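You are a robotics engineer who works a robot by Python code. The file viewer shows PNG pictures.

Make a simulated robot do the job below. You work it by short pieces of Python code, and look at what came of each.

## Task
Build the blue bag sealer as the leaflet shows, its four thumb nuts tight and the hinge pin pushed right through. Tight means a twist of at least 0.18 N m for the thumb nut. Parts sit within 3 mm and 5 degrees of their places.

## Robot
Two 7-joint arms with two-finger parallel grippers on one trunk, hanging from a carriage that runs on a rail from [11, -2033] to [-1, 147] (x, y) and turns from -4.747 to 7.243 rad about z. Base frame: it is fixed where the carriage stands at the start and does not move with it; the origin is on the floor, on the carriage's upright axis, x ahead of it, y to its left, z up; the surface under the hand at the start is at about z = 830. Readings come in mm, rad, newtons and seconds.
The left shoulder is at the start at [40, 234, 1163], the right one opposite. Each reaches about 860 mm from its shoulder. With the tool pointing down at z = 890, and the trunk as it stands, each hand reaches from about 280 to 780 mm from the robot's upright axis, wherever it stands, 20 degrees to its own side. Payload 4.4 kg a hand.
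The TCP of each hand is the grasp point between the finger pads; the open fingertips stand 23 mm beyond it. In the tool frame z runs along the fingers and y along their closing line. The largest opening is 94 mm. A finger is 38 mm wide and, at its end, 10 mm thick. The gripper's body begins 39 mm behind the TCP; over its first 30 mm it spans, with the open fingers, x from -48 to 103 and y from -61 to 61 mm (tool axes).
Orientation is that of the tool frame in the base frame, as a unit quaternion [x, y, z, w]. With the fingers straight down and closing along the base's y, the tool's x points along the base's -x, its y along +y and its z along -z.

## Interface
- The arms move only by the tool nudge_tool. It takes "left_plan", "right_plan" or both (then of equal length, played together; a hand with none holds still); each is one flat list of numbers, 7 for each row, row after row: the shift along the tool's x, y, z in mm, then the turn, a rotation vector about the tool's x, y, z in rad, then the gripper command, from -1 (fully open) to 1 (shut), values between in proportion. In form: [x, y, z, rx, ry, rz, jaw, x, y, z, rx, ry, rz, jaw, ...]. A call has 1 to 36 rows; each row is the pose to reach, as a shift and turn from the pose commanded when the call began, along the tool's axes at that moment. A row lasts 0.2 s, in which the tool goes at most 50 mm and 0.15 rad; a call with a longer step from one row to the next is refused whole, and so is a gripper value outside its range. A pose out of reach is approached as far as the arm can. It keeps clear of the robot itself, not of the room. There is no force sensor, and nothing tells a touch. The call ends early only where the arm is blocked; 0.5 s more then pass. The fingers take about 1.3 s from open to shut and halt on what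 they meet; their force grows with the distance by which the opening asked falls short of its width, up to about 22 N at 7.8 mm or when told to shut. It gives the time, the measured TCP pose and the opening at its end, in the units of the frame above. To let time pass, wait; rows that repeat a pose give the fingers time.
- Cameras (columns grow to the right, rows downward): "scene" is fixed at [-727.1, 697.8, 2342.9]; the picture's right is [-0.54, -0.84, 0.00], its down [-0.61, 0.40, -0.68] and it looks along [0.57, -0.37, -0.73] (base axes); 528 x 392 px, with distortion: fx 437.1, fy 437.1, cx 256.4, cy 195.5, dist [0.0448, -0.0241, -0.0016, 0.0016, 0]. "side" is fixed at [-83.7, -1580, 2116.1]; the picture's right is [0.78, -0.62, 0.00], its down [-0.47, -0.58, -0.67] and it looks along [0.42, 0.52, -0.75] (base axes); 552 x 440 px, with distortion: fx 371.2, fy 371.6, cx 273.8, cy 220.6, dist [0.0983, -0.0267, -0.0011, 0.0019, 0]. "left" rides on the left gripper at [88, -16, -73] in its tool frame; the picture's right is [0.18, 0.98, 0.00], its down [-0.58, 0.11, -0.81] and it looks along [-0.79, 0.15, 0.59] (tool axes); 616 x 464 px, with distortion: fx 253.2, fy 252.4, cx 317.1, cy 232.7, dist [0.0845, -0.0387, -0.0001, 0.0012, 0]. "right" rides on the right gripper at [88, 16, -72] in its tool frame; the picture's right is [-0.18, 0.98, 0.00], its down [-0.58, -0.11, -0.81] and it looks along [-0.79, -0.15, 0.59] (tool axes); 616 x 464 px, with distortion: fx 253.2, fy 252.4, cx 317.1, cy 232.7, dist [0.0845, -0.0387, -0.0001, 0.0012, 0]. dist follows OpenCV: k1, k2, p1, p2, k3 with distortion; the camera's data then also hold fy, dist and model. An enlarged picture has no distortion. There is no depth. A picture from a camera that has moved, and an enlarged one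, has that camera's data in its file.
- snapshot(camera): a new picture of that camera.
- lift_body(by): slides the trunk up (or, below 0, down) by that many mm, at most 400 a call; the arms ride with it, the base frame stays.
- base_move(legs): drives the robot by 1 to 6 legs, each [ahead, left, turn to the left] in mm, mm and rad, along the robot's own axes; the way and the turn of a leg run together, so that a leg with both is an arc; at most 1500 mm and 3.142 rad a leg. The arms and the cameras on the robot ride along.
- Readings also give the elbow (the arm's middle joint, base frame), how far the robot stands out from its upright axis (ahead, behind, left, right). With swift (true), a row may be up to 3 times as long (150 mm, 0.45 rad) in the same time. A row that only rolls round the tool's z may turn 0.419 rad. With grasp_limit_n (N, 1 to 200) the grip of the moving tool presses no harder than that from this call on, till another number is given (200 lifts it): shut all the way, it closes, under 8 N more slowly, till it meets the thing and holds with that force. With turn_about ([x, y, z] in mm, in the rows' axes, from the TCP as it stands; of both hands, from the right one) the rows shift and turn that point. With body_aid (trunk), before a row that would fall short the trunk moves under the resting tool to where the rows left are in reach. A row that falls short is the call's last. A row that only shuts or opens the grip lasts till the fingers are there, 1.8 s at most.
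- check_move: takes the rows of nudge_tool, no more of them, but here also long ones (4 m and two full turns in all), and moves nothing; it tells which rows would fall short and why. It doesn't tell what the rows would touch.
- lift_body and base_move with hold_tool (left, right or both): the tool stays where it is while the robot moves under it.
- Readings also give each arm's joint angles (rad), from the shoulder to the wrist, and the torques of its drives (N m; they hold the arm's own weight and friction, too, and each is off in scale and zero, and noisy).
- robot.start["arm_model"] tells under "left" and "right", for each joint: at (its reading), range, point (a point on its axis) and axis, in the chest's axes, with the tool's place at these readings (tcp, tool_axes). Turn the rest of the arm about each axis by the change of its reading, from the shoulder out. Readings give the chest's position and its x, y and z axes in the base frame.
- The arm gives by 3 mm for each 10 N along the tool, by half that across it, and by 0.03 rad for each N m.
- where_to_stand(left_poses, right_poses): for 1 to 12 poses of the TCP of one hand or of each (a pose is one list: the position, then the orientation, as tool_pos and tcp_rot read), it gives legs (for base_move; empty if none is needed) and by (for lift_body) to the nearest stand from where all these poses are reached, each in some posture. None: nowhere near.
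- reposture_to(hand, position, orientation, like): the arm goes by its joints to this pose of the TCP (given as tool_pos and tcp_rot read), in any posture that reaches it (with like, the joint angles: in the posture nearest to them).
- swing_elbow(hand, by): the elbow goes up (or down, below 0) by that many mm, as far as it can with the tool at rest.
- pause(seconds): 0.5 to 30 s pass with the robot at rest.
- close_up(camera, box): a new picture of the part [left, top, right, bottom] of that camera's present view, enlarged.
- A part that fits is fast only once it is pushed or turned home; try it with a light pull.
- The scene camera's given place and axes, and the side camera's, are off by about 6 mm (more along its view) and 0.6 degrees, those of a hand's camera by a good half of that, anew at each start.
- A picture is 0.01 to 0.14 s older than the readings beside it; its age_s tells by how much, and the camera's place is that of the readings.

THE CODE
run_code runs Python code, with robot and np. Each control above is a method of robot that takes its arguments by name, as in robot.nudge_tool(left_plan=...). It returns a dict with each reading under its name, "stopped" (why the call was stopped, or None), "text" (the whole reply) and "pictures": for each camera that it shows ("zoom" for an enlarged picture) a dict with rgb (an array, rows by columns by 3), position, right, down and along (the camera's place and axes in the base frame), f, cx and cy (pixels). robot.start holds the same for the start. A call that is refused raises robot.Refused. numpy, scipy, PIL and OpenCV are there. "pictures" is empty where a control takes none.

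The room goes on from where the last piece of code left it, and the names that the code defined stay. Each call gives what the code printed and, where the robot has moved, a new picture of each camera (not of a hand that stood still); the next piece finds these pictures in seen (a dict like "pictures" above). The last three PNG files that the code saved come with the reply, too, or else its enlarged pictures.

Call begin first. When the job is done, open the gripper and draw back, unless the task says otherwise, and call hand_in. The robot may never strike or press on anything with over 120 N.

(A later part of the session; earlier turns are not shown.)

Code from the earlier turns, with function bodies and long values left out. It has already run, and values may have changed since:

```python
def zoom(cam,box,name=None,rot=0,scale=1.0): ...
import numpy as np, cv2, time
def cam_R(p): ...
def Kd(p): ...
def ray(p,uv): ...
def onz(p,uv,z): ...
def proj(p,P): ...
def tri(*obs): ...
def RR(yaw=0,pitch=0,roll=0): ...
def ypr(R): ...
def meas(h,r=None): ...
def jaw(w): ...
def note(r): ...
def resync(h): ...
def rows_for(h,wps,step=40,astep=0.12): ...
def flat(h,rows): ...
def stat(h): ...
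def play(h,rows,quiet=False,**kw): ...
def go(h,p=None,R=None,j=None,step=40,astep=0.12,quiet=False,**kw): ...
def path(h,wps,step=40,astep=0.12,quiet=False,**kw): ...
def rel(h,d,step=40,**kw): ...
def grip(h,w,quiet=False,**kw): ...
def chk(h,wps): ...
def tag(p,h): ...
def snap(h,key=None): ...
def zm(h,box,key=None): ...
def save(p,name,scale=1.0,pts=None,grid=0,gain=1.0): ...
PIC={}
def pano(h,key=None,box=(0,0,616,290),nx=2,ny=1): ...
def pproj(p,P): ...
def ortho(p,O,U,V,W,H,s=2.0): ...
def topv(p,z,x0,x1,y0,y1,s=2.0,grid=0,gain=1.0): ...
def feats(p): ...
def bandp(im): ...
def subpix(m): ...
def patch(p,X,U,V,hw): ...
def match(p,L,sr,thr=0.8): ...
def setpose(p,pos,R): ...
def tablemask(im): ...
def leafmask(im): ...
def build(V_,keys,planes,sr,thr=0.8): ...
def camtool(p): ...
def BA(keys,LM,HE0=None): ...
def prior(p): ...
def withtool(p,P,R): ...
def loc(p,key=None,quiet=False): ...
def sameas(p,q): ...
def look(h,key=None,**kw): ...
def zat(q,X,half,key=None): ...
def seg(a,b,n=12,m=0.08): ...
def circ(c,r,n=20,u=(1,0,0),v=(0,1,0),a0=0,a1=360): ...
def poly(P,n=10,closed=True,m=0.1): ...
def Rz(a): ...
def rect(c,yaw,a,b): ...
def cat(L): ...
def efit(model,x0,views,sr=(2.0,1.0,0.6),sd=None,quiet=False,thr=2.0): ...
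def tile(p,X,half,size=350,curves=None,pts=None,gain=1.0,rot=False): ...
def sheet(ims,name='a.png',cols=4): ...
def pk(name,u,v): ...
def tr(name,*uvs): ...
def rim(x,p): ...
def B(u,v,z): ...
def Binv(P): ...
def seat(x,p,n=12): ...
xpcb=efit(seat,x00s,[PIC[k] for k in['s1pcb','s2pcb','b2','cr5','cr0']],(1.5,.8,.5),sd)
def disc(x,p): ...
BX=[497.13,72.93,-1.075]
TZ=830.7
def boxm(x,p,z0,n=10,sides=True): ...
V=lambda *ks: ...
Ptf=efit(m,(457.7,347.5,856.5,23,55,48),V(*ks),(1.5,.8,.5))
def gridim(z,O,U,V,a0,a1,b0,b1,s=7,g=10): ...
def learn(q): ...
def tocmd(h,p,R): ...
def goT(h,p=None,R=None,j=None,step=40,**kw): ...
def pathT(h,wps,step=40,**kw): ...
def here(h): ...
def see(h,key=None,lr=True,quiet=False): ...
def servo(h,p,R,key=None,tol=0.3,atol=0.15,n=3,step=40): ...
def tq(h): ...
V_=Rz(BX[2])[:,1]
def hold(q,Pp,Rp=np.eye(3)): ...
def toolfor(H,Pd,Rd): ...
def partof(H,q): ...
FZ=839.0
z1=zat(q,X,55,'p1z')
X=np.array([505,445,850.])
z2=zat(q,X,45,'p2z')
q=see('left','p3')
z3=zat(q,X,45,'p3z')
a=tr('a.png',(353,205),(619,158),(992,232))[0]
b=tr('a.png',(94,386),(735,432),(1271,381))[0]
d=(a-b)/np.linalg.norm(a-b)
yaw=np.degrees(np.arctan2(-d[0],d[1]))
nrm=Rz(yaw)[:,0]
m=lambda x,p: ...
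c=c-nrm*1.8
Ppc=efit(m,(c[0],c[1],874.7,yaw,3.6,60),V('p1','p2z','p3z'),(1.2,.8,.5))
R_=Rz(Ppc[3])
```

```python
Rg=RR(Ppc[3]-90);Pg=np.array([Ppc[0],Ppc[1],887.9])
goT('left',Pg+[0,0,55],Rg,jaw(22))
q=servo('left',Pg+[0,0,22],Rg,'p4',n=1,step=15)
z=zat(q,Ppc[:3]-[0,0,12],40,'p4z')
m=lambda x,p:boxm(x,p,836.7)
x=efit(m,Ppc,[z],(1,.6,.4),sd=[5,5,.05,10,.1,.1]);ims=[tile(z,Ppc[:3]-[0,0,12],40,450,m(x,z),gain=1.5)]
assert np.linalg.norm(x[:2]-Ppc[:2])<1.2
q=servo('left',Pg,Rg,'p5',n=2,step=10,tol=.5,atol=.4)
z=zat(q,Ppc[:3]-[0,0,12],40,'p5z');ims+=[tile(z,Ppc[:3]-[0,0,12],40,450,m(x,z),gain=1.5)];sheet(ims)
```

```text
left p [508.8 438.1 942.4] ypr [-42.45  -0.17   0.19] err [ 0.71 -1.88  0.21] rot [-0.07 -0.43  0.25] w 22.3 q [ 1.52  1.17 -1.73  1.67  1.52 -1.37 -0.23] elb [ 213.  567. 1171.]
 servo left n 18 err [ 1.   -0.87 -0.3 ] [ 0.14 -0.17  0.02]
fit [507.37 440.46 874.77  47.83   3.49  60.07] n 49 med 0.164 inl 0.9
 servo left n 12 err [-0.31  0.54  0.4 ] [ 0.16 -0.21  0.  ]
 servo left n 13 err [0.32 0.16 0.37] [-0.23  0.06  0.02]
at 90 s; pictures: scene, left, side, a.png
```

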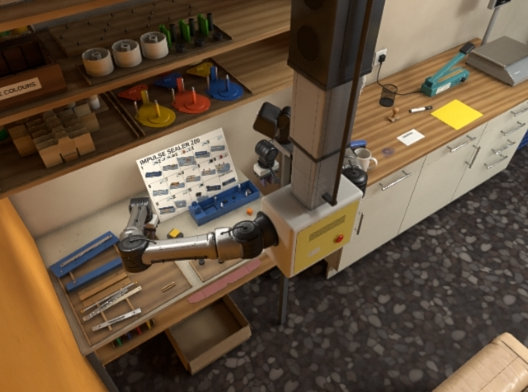

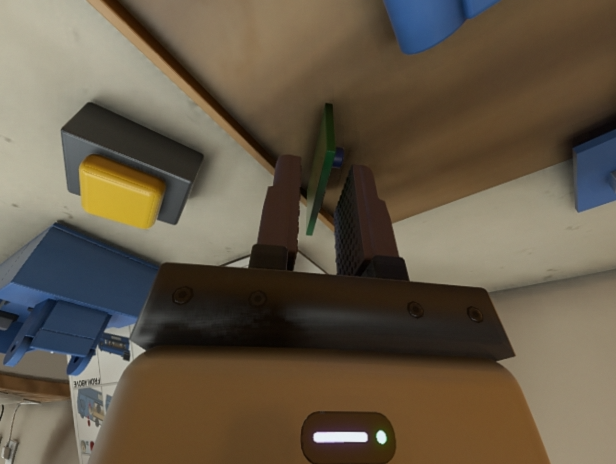

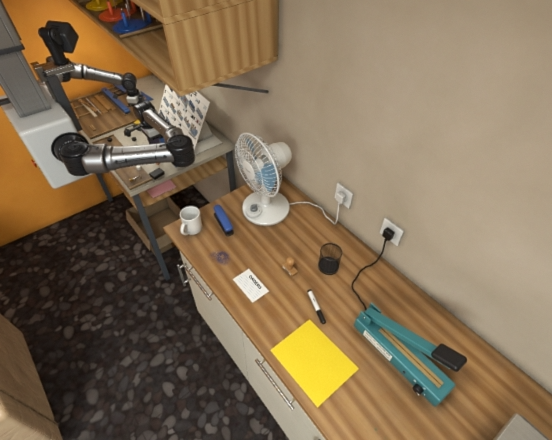

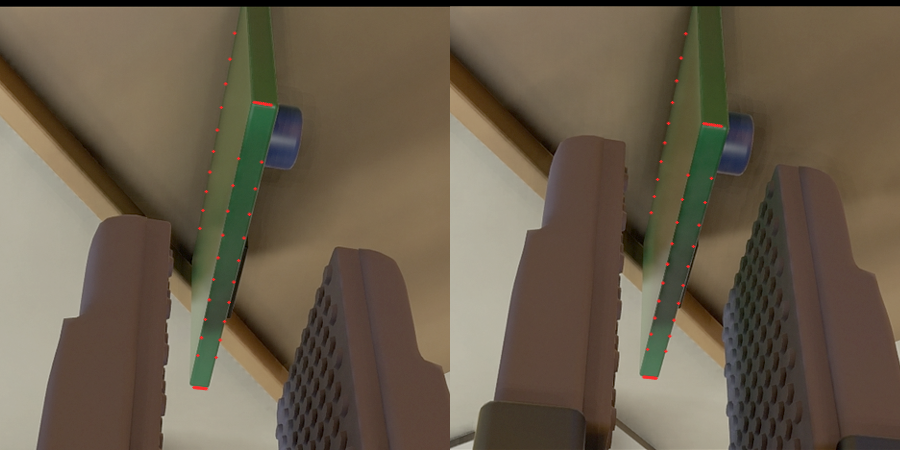

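```python
grip('left',None,grasp_limit_n=18)
qg=see('left','p6'); X=Ppc[:3]-[0,0,15];zg=zat(qg,X,50,'p6z')
rel('left',(0,0,70),step=12)
zh=zat(qg,X,50,'p7z')
sheet([tile(zg,X,45,600,m(Ppc,zg),gain=1.6),tile(zh,X,45,600,m(Ppc,zh),gain=1.6)])
Hp=hold(qg,(Ppc[0],Ppc[1],836.7),Rz(Ppc[3]));print(Hp[0])
```

```text
left p [508.4 440.5 888.5] ypr [-42.56  -0.12  -0.32] err [1.01 0.18 1.41] rot [-0.12 -0.43  0.17] w 3.1 q [ 1.42  1.14 -1.75  1.62  1.49 -1.26 -0.25] elb [ 221.  564. 1150.]
loc left n 13 / 14 true [507.63 440.66 888.17] [-42.62  -0.13  -0.25] d [-0.55  0.67 -0.6 ]
left p [507.2 440.7 957.8] ypr [-42.56  -0.08  -0.21] err [-0.19  0.38  0.71] rot [-0.01 -0.47  0.17] w 3.1 q [ 1.52  1.18 -1.68  1.68  1.54 -1.42 -0.24] elb [ 211.  572. 1173.]
[ 0.19 -0.09 51.47]
at 93 s; pictures: scene, left, side, a.png
```

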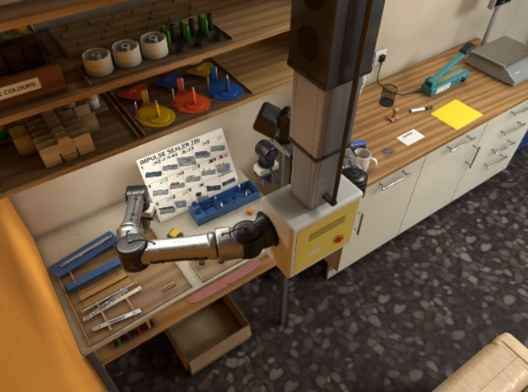

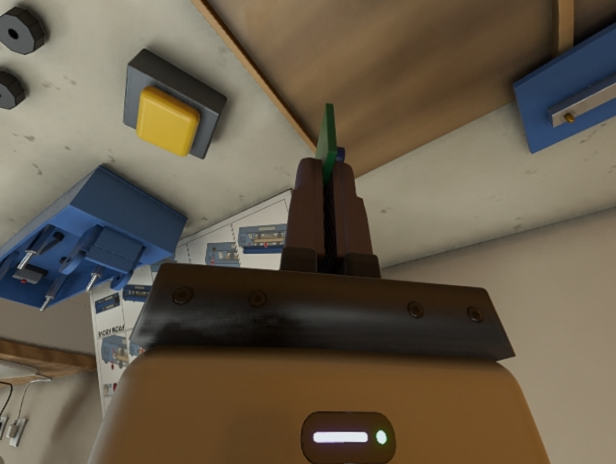

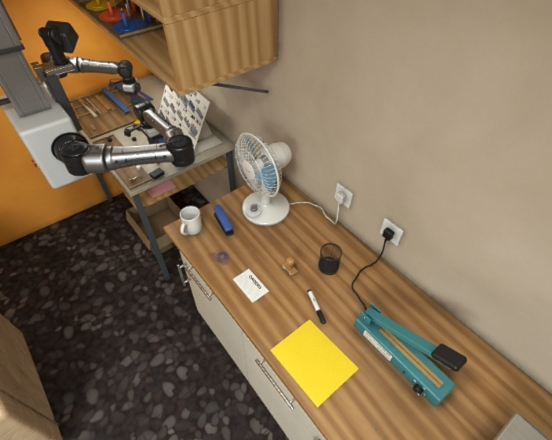

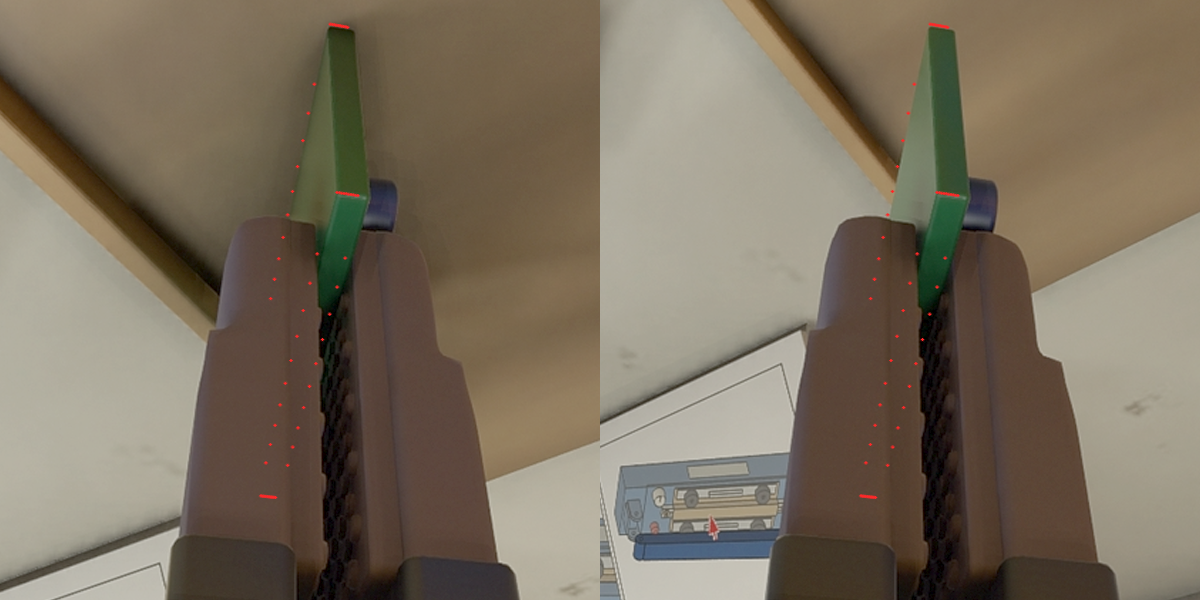

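```python
Pd=np.array([xpcb[0],xpcb[1],FZ]);Pt,Rt=toolfor(Hp,Pd,Rz(BX[2]));print(Pt,ypr(Rt))
pathT('left',[((507,440,1005),None),((470,280,1005),Rt),(Pt+[0,0,115],Rt),(Pt+[0,0,70],Rt,None,20)])
q=servo('left',Pt+[0,0,45],Rt,'p8',n=1,step=15)
z=zat(q,Pd+[0,0,10],55,'p8z')
x00s=xpcb.copy();xpcb=efit(seat,(479.5,46.9,839,5,61.5,3,7.5),V('p8z','s1pcb','s2pcb','cr5'),(1,.6,.4),[3,3,.1,3,3,1,2])
Pp,Rp=partof(Hp,q)
sheet([tile(p,Pd+[0,0,5],42,690,seat(xpcb,p)+poly(rect(Pp,BX[2],3.5,60))*(p is z),gain=1.7) for p in(z,PIC['s2pcb'])])
```

```text
[479.78  46.78 890.47] [-91.04  -0.13  -0.25]
left p [481.4  46.  958.7] ypr [-90.81   0.16  -0.33] err [ 1.86 -0.44 -0.69] rot [ 0.22 -0.41  0.33] w 3.1 q [ 1.44  0.42 -1.59  1.8   1.45 -1.53 -0.2 ] elb [ 391.  360. 1139.]
 servo left n 39 err [ 1.38 -0.97 -1.37] [ 0.06 -0.01  0.09]
fit [479.54  47.45 838.98   3.61  60.99   3.3    6.84] n 214 med 0.056 inl 0.81
at 99 s; pictures: scene, left, side, a.png
```

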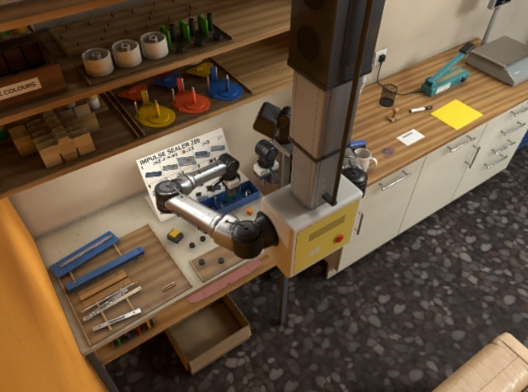

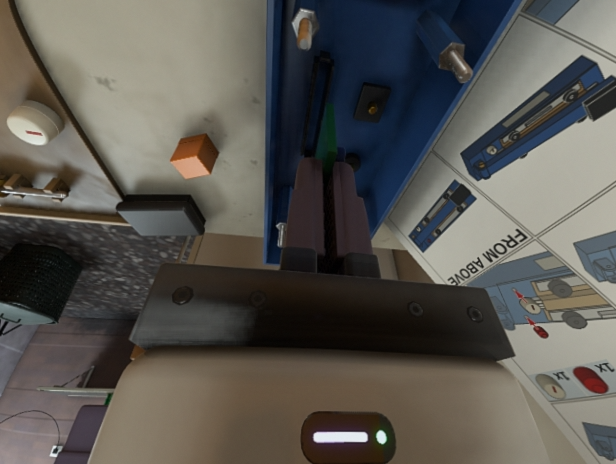

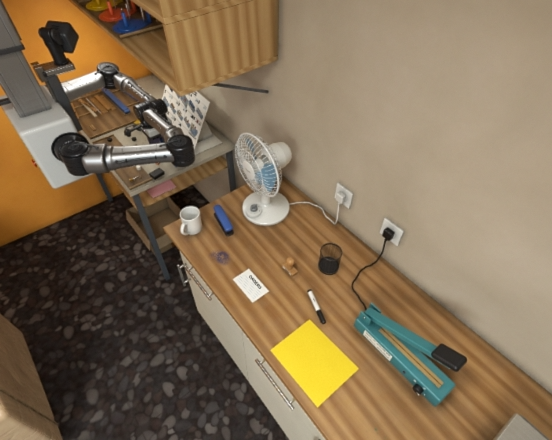

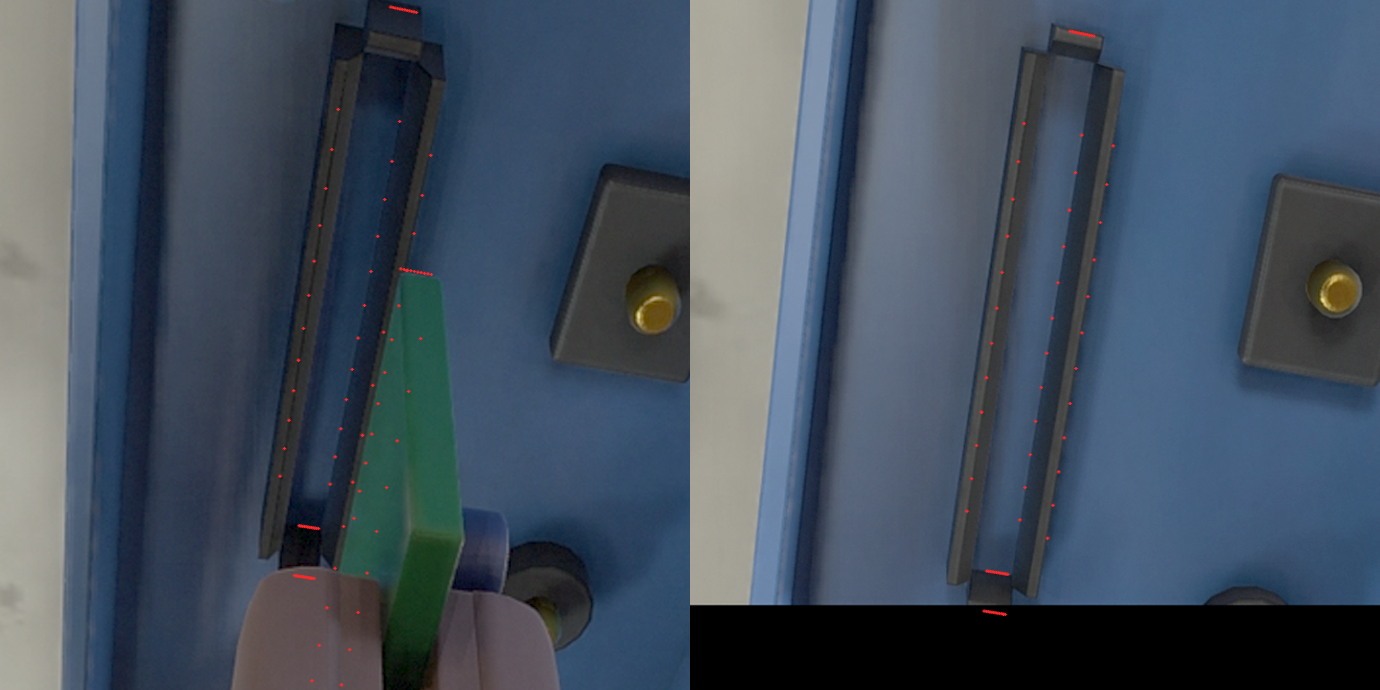

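```python
for uv in[(369,0),(421,7),(1053,25),(1104,36),(281,525),(321,528),(971,569),(1012,574)]:
    print(uv,Binv(onz(*pk('a.png',*uv),FZ)))
```

```text
(369, 0) [-20.78   8.18 839.  ]
(421, 7) [-15.31   8.53 839.  ]
(1053, 25) [-20.51   8.23 839.  ]
(1104, 36) [-14.5    8.18 839.  ]
(281, 525) [-20.95 -56.7  839.  ]
(321, 528) [-15.34 -56.18 839.  ]
(971, 569) [-20.51 -56.42 839.  ]
(1012, 574) [-15.13 -56.21 839.  ]
at 99 s; pictures: none, as the robot has not moved
```

```python
Hp=(np.array([0.0,0.25,51.4]),Hp[1])
Pd=B(-17.9,-25.5,FZ);Pt,Rt=toolfor(Hp,Pd,Rz(BX[2]))
q=servo('left',Pt+[0,0,11],Rt,'p9',n=3,step=8,tol=0.4,atol=0.4)
z=zat(q,Pd+[0,0,10],50);Pp,Rp=partof(Hp,q)
sl=poly(rect(Pd,BX[2],5.6,61.7))
ims=[tile(z,Pd+[0,0,10],42,600,sl,gain=1.7)]
goT('left',Pt+[0,0,0.3],Rt,step=3);q=see('left','p10',lr=False);print(tq('left'),partof(Hp,q)[0],Pd)
z=zat(q,Pd+[0,0,10],50);ims+=[tile(z,Pd+[0,0,10],42,600,sl,gain=1.7)];sheet(ims)
```

```text
servo left n 28 err [-1.16 -0.33  0.56] [-0.02 -0.07  0.05]
 servo left n 31 err [0.4  0.2  0.42] [-0.01 -0.05  0.07]
left p [480.3  47.4 890.6] ypr [-90.97  -0.17  -0.48] err [ 2.42 -1.24  0.59] rot [-0.08 -0.38  0.38] w 3.1 q [ 1.43  0.41 -1.76  1.76  1.4  -1.36 -0.21] elb [ 393.  352. 1127.]
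loc left n 24 / 25 true [479.2   47.61 890.27] [-91.12  -0.13  -0.39] d [-0.97 -0.11 -0.12]
[18.51 -0.87  9.03 -0.68 -0.17 -0.03  0.06] [479.1   47.5  838.87] [478.75  47.77 839.  ]
at 102 s; pictures: scene, left, side, a.png
```

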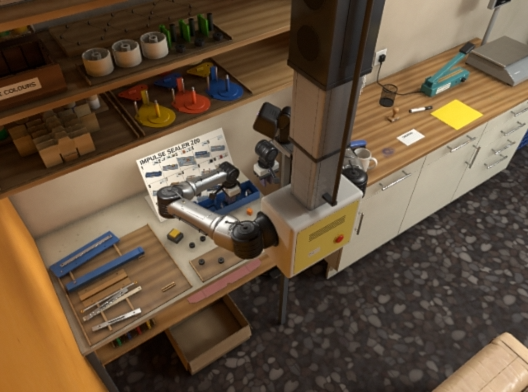

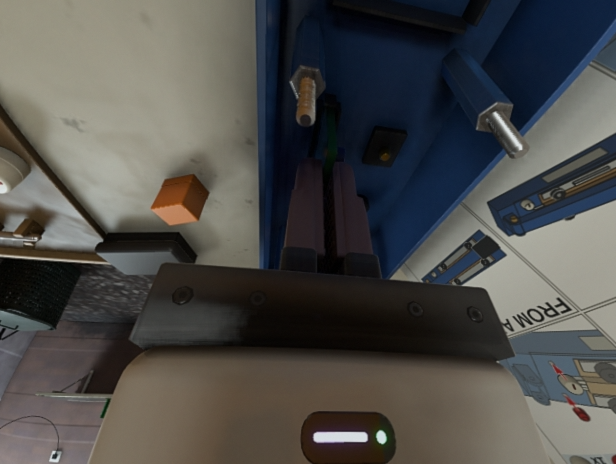

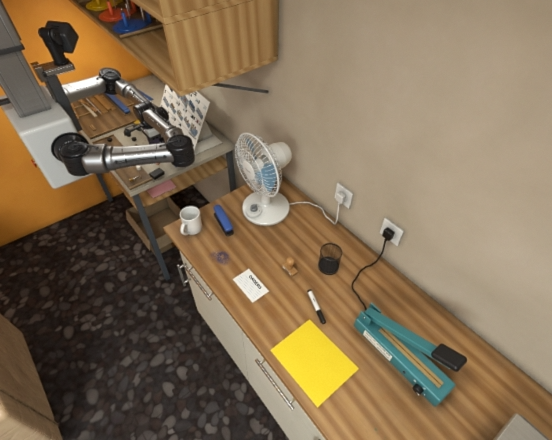

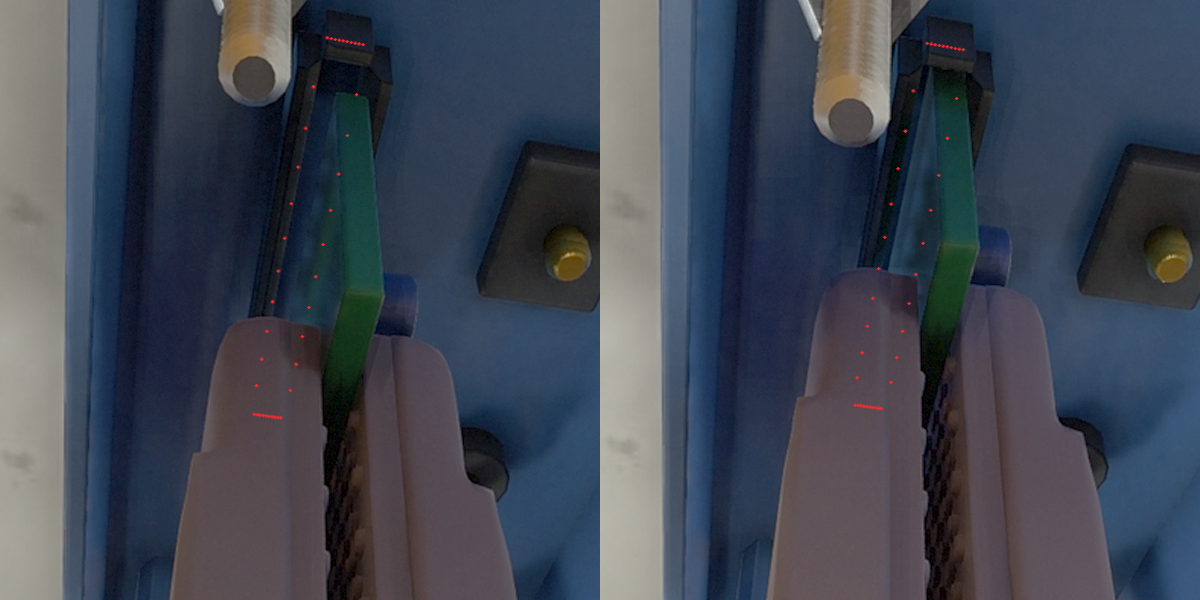

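```python
rel('left',(0,0,-2),step=1);print(tq('left'))
rel('left',(0,0,1.7),step=2,quiet=True)
grip('left',16)
rel('left',(0,0,25),step=8,quiet=True);rel('left',(0,0,40),step=15)
q=see('left','p11');z=zat(q,Pd+[0,0,25],50)
m=lambda x,p:poly(rect(x[:3],x[3],x[4],x[5]),10,m=.15)
x=efit(m,(Pd[0],Pd[1],877,BX[2],3.6,60),[z],(1.5,1,.5),sd=[3,3,.1,3,.2,.2]);print(Binv(x[:3]))
sheet([tile(z,Pd+[0,0,25],42,600,m(x,z),gain=1.7)])
```

```text
left p [480.4  47.4 890.6] ypr [-91.13  -0.17  -0.48] err [ 2.52 -1.24  2.59] rot [-0.08 -0.38  0.22] w 3.1 q [ 1.43  0.41 -1.76  1.76  1.4  -1.36 -0.21] elb [ 393.  352. 1127.]
[16.49 -1.2   7.37 -1.4  -0.42  0.06  0.07]
left p [480.3  47.4 890.6] ypr [-90.97  -0.17  -0.48] err [ 2.42 -1.24  0.89] rot [-0.08 -0.38  0.38] w 16.0 q [ 1.43  0.41 -1.76  1.76  1.4  -1.36 -0.21] elb [ 393.  352. 1127.]
left p [479.6  48.1 955.1] ypr [-90.97  -0.    -0.32] err [ 1.72 -0.54  0.39] rot [ 0.08 -0.54  0.38] w 16.0 q [ 1.52  0.42 -1.7   1.81  1.5  -1.44 -0.19] elb [ 393.  360. 1164.]
loc left n 42 / 44 true [478.87  47.53 955.3 ] [-91.08  -0.07  -0.28] d [-0.63 -0.37  0.48]
fit [479.23  47.82 876.99  -1.12   3.76  59.86] n 40 med 0.077 inl 1.0
[-17.43 -25.44 876.99]
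at 106 s; pictures: scene, left, side, a.png
```

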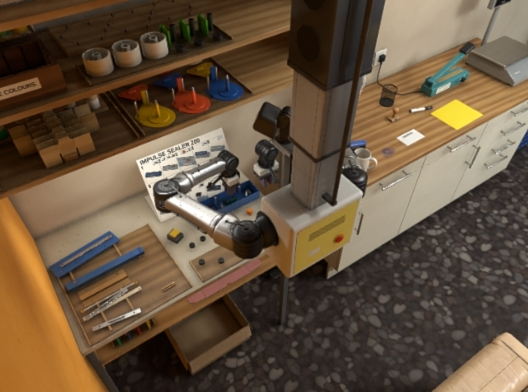

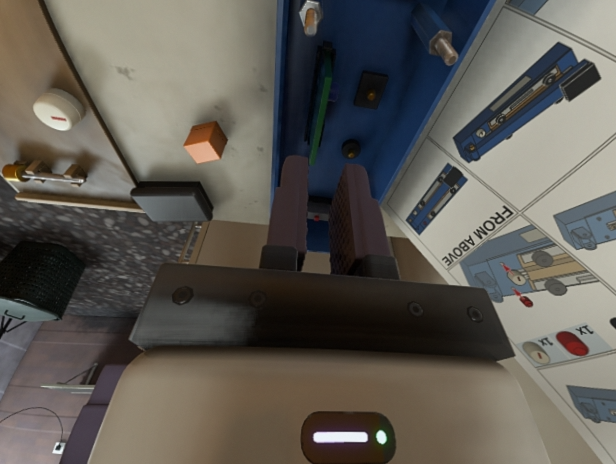

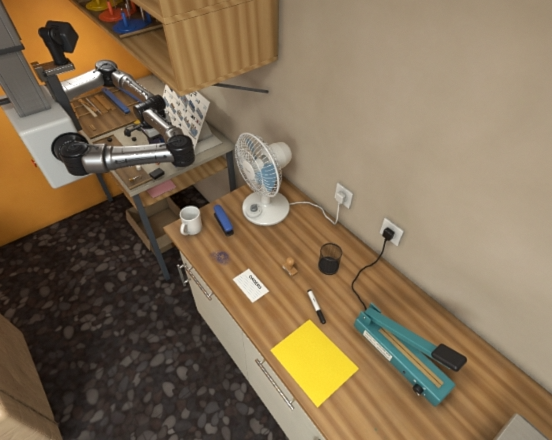

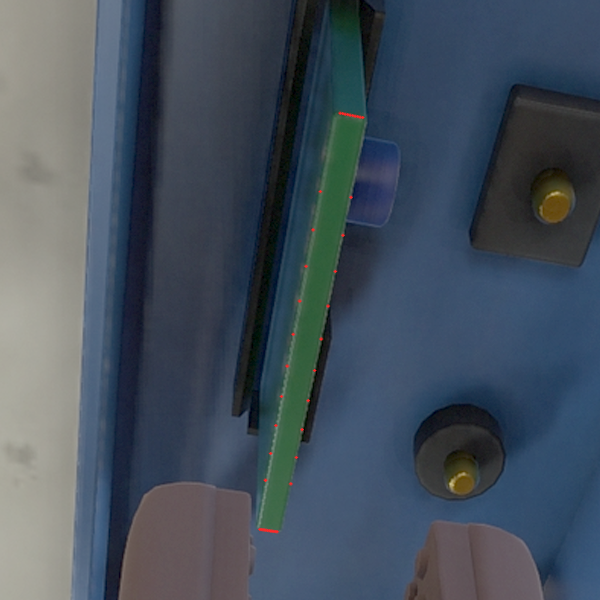

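```python
X=B(0,143,915)
sheet([tile(PIC[k],X,35,345,pts=X,gain=1.5) for k in['cl2','cl6','cl4','cr2','g0','cr7','k2','cl1']])
chk('left',[((479,47,1000),RR(-91)),((458,347,1000),RR(23.4)),((458,347,866),RR(23.4)),((458,347,1000),RR(23.4)),((498,146,1000),RR(89)),((498,146,875),RR(89))]);
```

```text
left hand would fall short: row 5, 6 (row 5: joint 7 at its end (1 is at the shoulder); short by 21.0 mm and 0.524 rad; another posture of the arm reaches the last pose; with body_aid the robot looks for a place from which the rows are in reach)
at 106 s; pictures: scene, side, a.png
```

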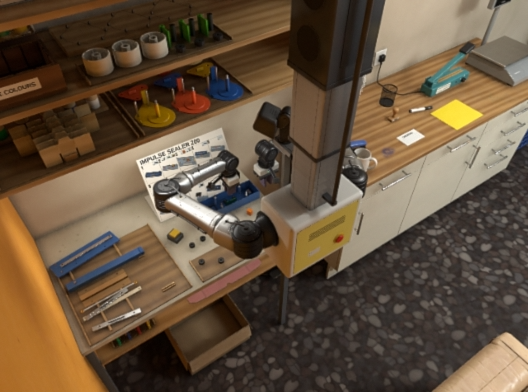

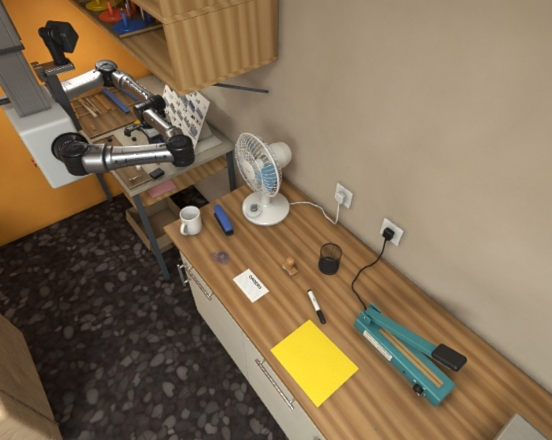

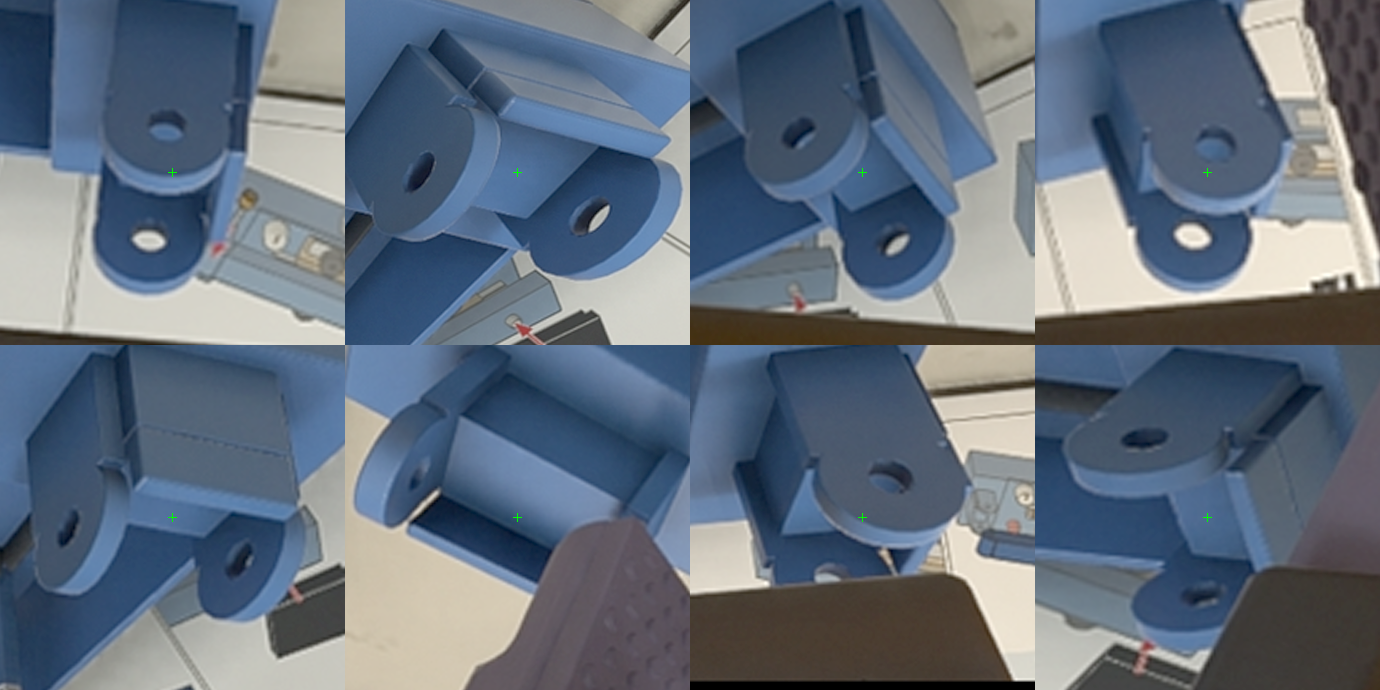

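```python
a=tr('a.png',(166,125),(419,172),(799,132),(1216,145),(69,527),(888,477),(1144,438));b=tr('a.png',(149,235),(590,217),(891,240),(1192,232),(240,560),(1201,596))
print(a,Binv(a[0]),b,Binv(b[0]))
ks=['cl2','cl6','cl4','cr2','g0','k2','cl1']
def cheek(x,p): return [circ(B(x[0],x[1],x[2]),x[3],20,V_,(0,0,1)),circ(B(x[0],x[1],x[2]),x[4],14,V_,(0,0,1),10,170)]
ch1=efit(cheek,(*Binv(a[0]),4,14),V(*ks),(1.2,.8,.5));ch2=efit(cheek,(*Binv(b[0]),4,14),V(*ks[:5]),(1.2,.8,.5))
sheet([tile(PIC[k],X,35,345,cheek(ch1,0)+cheek(ch2,0),gain=1.5) for k in ks[:4]])
Rg=RR(Ptf[3]);Pg=np.array([Ptf[0],Ptf[1],866.0])
pathT('left',[((479,47,1010),None),((458,300,1010),RR(-30),jaw(70)),(Pg+[0,0,70],Rg)])
q=see('left','t1');z=zat(q,Ptf[:3],55,'t1z')
m=lambda x,p:boxm(x,p,TZ)
Ptf=efit(m,Ptf,V('t1z','cl1','cl4','cr6','p5','p3'),(1.2,.8,.5))
sheet([tile(PIC[k],Ptf[:3],50,460,m(Ptf,PIC[k]),gain=1.6) for k in['t1z','p5','p3']],'b.png')
chk('left',[((458,347,1000),RR(23.4)),((498,146,1000),RR(89)),((498,146,875),RR(89))]);
```

```text
(array([478.04, 213.47, 919.61]), [0.12, 0.15, 0.13, 0.32, 0.16, 0.19, 0.2]) [-21.73 140.16 919.61] (array([517.06, 212.55, 919.65]), [0.09, 0.13, 0.2, 0.09, 0.11, 0.31]) [ 17.3  139.97 919.65]
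fit [-21.95 140.19 919.74   3.42  14.01] n 183 med 0.156 inl 0.7
fit [ 17.14 140.12 919.84   3.33  14.03] n 124 med 0.407 inl 0.45
left p [457.8 349.7 933. ] ypr [23.32  0.34  0.07] err [ 0.32  1.12 -2.42] rot [-0.05 -0.24  0.14] w 70.5 q [ 1.4   1.15 -1.61  1.96  1.44 -1.42  1.23] elb [ 220.  562. 1154.]
loc left n 26 / 26 true [458.6  349.2  935.18] [23.31  0.38  0.01] d [ 0.57 -0.62  0.99]
fit [458.14 347.23 856.45  23.35  54.71  47.38] n 319 med 0.124 inl 0.67
every row is in reach
at 110 s; pictures: scene, left, side, a.png, b.png
```

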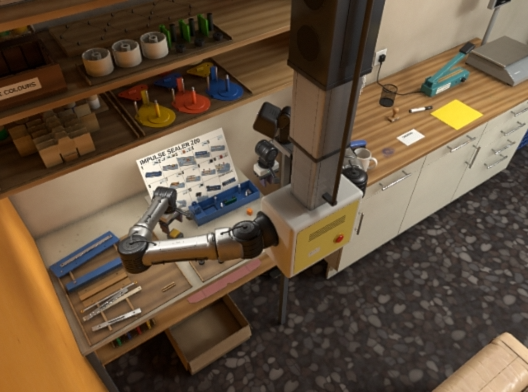

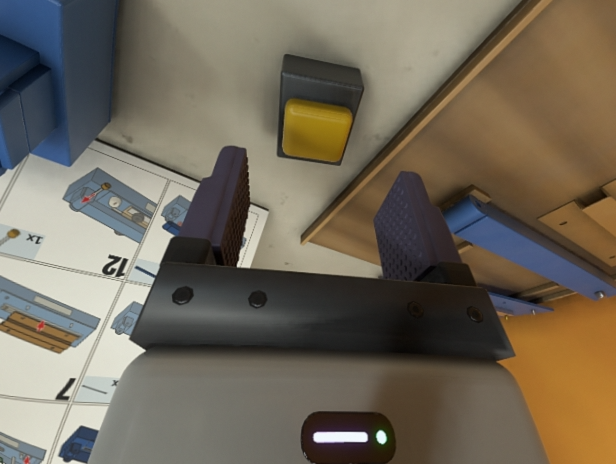

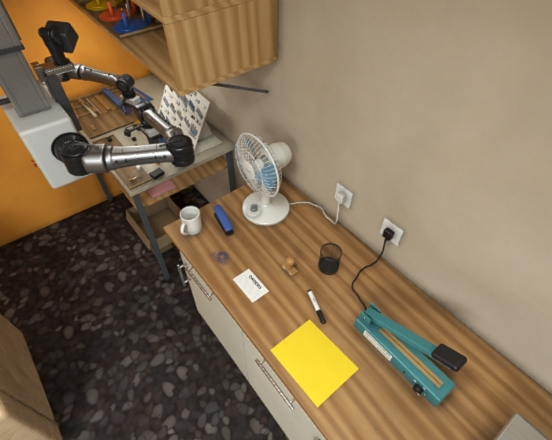

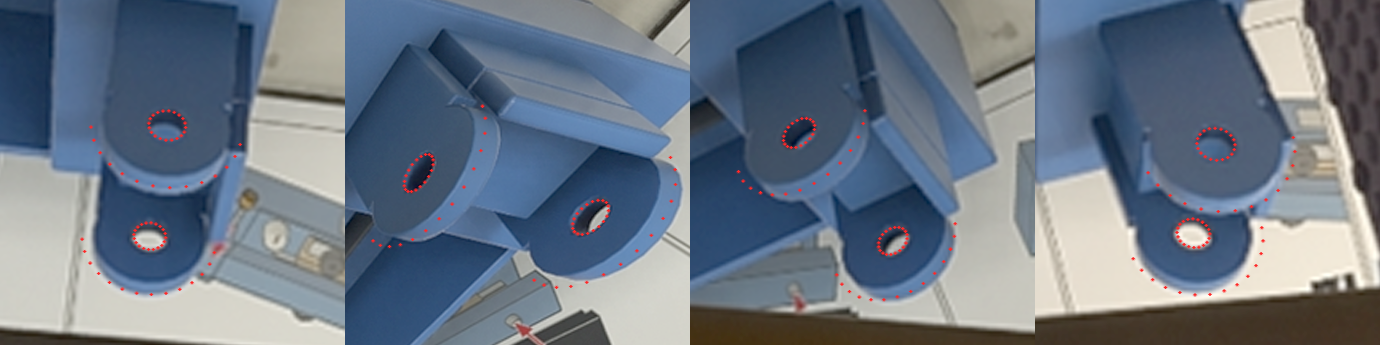

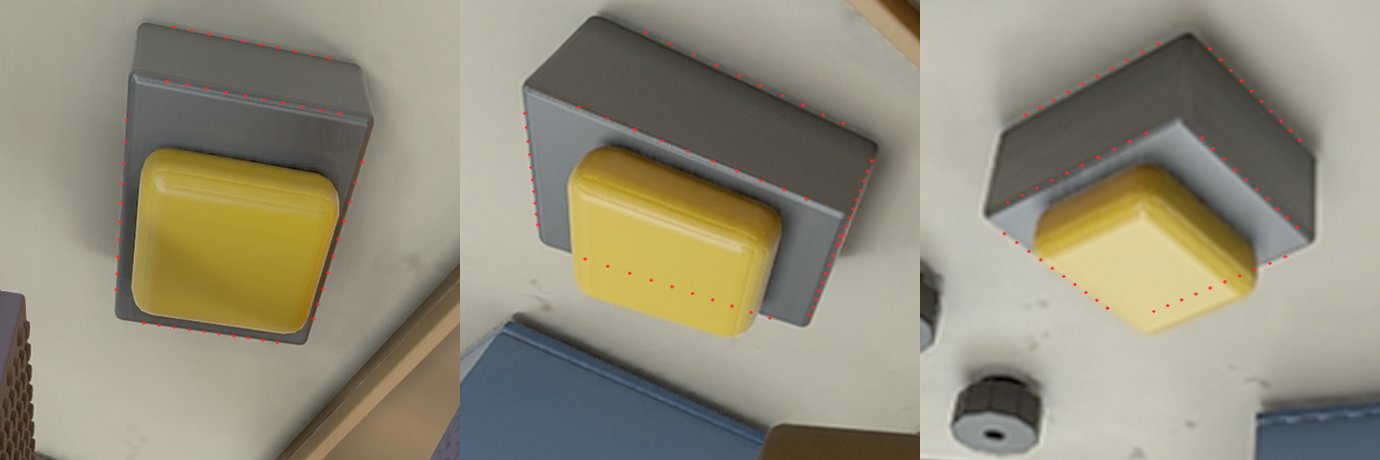

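```python
Rg=RR(Ptf[3]);Pg=np.array([Ptf[0],Ptf[1],864.0])
q=servo('left',Pg+[0,0,32],Rg,'t2',n=1,step=15)
z=zat(q,Ptf[:3],55,'t2z');x=efit(m,Ptf,[z],(1,.6,.4),sd=[5,5,.05,10,.1,.1])
assert np.linalg.norm(x[:2]-Ptf[:2])<1.2
goT('left',Pg,Rg,step=10)
grip('left',None,grasp_limit_n=200)
qg=see('left','t3');zg=zat(qg,Ptf[:3],55,'t3z');x=efit(m,Ptf,[zg],(1,.6,.4),sd=[5,5,.05,10,.1,.1])
t0=tq('left');rel('left',(0,0,40),step=8);print(tq('left')-t0)
zh=zat(qg,Ptf[:3],55,'t4z')
sheet([tile(p,Ptf[:3],50,500,m(x,p),gain=1.6) for p in(zg,zh)])
Ht=hold(qg,(x[0],x[1],TZ),Rz(x[3]));print(Ht[0])
```

```text
servo left n 18 err [ 0.87 -0.61  0.62] [ 0.32  0.06 -0.15]
fit [458.22 347.17 856.45  23.32  54.72  47.38] n 50 med 0.073 inl 1.0
left p [457.9 346.6 864.1] ypr [23.65 -0.45 -0.09] err [ 1.74 -0.63  0.48] rot [ 0.29 -0.61  0.29] w 70.5 q [ 1.27  1.11 -1.65  1.9   1.32 -1.28  1.25] elb [ 224.  556. 1123.]
left p [458.  346.5 863.9] ypr [23.54 -0.15 -0.38] err [ 1.84 -0.73  0.28] rot [-0.1  -0.46  0.18] w 47.9 q [ 1.27  1.11 -1.65  1.9   1.32 -1.28  1.24] elb [ 224.  556. 1123.]
loc left n 5 / 7 true [458.04 347.21 863.73] [23.59 -0.18 -0.35] d [-0.23  0.48 -0.27]
fit [458.32 347.31 856.45  23.68  54.71  47.38] n 39 med 0.06 inl 0.9
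left p [456.4 346.1 903.7] ypr [23.54 -0.15 -0.38] err [ 0.24 -1.13  0.08] rot [-0.1  -0.46  0.18] w 47.9 q [ 1.32  1.14 -1.6   1.95  1.37 -1.36  1.24] elb [ 219.  560. 1139.]
[ 2.68 -0.4   2.38 -0.46  0.18 -0.14 -0.08]
[-0.19  0.18 33.03]
at 115 s; pictures: scene, left, side, a.png
```

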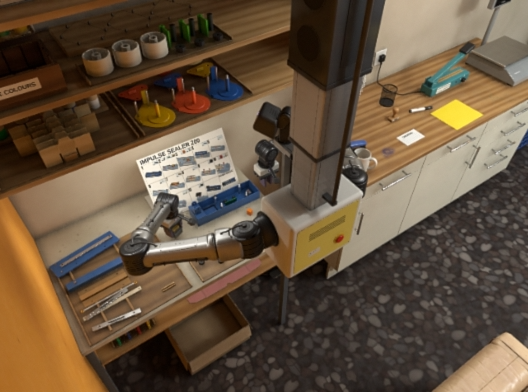

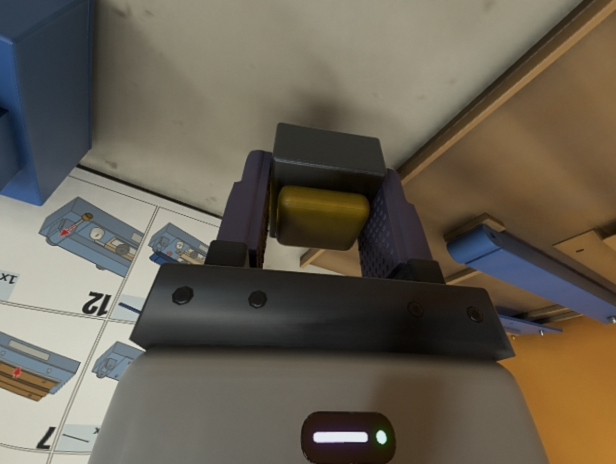

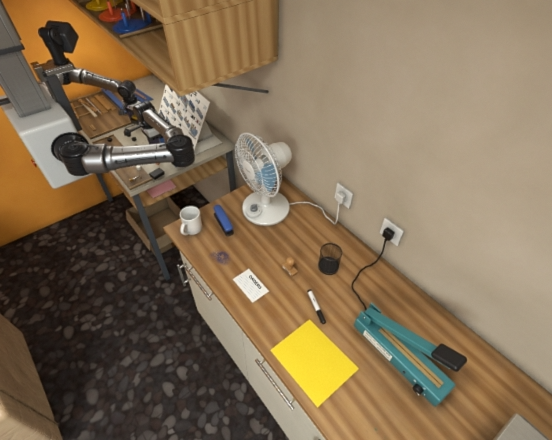

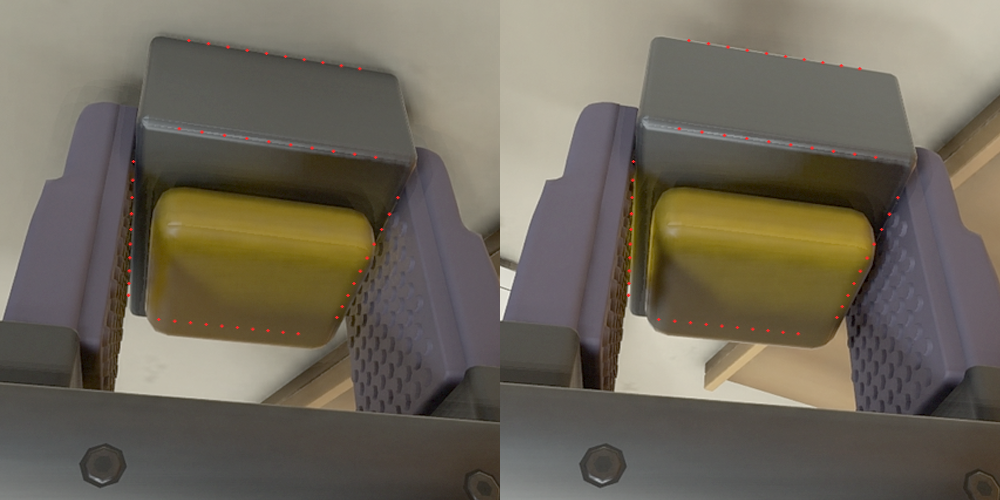

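```python
Pd=B(0,73,FZ);Pt,Rt=toolfor(Ht,Pd,Rz(BX[2]+90));print(Pt,ypr(Rt))
pathT('left',[((458,347,990),None,None,20),((480,250,990),RR(60)),(Pt+[0,0,118],Rt),(Pt+[0,0,75],Rt,None,15)])
q=see('left','t5');z=zat(q,Pd,60,'t5z')
sl=poly(rect(Pd,BX[2],49.6,57.6))
sheet([tile(p,Pd,45,690,sl,gain=1.7) for p in(z,PIC['s1tf'])])
```

```text
[498.47 145.62 872.03] [88.83 -0.18 -0.35]
left p [496.  146.1 948.6] ypr [88.54 -0.   -0.16] err [-0.59  0.46  1.68] rot [-0.23 -0.28 -0.07] w 47.9 q [ 1.42  0.66 -1.57  1.86  1.43 -1.51  2.75] elb [ 352.  438. 1133.]
loc left n 45 / 47 true [497.26 146.08 948.14] [88.54 -0.02 -0.2 ] d [ 0.89 -0.03 -0.1 ]
at 120 s; pictures: scene, left, side, a.png
```

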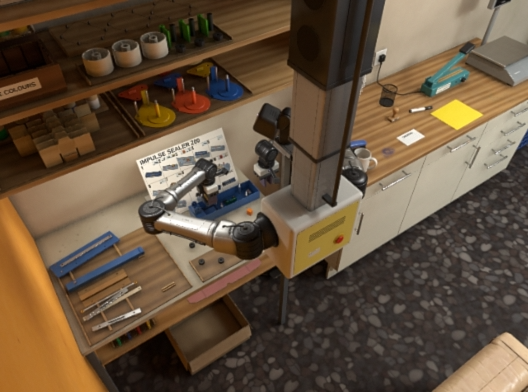

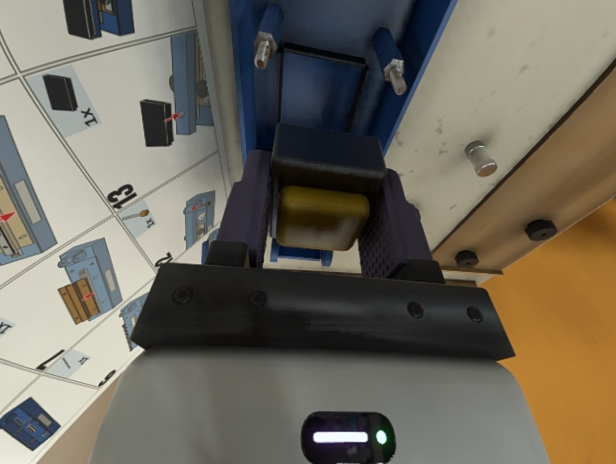

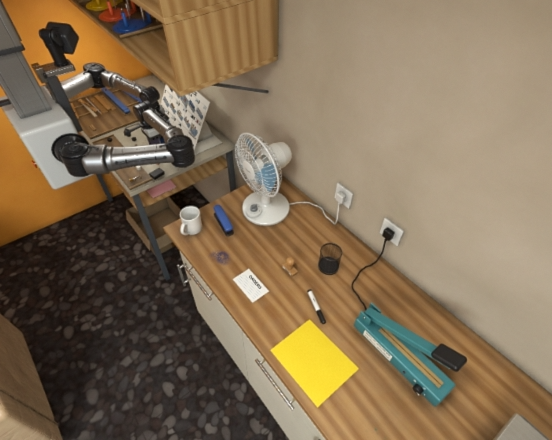

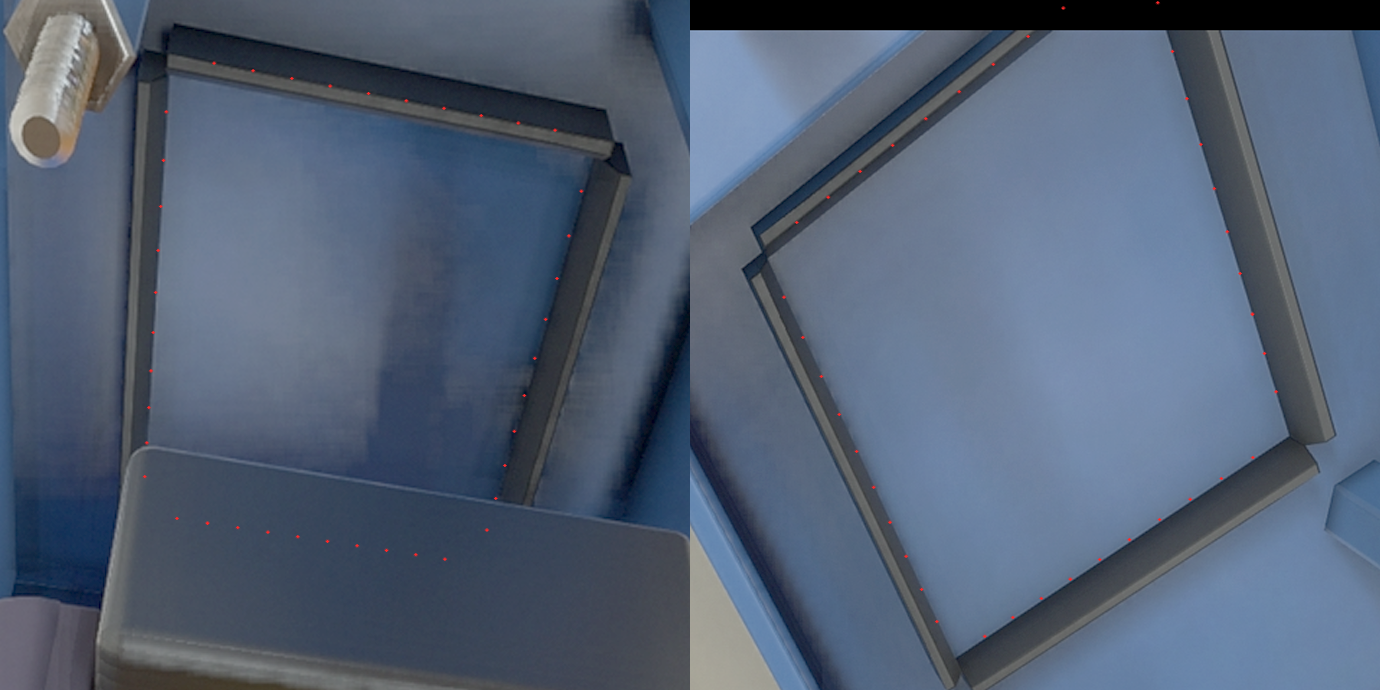

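```python
Pd=B(-0.3,72.9,FZ);Pt,Rt=toolfor(Ht,Pd,Rz(BX[2]+90))
q=servo('left',Pt+[0,0,45],Rt,'t6',n=1,step=10)
q=servo('left',Pt+[0,0,11],Rt,'t6',n=3,step=8,tol=0.45,atol=0.4)
z=zat(q,Pd+[0,-15,10],50)
ims=[tile(z,Pd+[0,-15,10],42,600,sl,gain=1.7)];t0=tq('left')
goT('left',Pt+[0,0,0.3],Rt,step=3);q=see('left','t7',lr=False);print(tq('left')-t0,partof(Ht,q)[0],Pd)
z=zat(q,Pd+[0,-15,10],50);ims+=[tile(z,Pd+[0,-15,10],42,600,sl,gain=1.7)];sheet(ims)
```

```text
servo left n 37 err [-0.15  0.23 -0.5 ] [ 0.28 -0.07  0.2 ]
 servo left n 15 err [ 1.96 -0.28  0.31] [ 0.23 -0.13  0.2 ]
 servo left n 15 err [-0.88  0.02 -0.72] [-0.25  0.14 -0.35]
 servo left n 14 err [0.42 0.27 0.38] [-0.26  0.17  0.2 ]
left p [497.5 144.2 873.2] ypr [89.03 -0.33 -0.48] err [ 1.36 -0.65  1.56] rot [-0.08 -0.35  0.37] w 47.9 q [ 1.3   0.63 -1.62  1.79  1.3  -1.42  2.74] elb [ 348.  430. 1094.]
loc left n 9 / 9 true [498.05 145.3  872.73] [88.99 -0.34 -0.47] d [0.4  0.55 0.19]
[ 0.34  0.27 -0.05  0.1  -0.11  0.11 -0.08] [498.15 145.68 839.7 ] [498.2  145.82 839.  ]
at 125 s; pictures: scene, left, side, a.png
```

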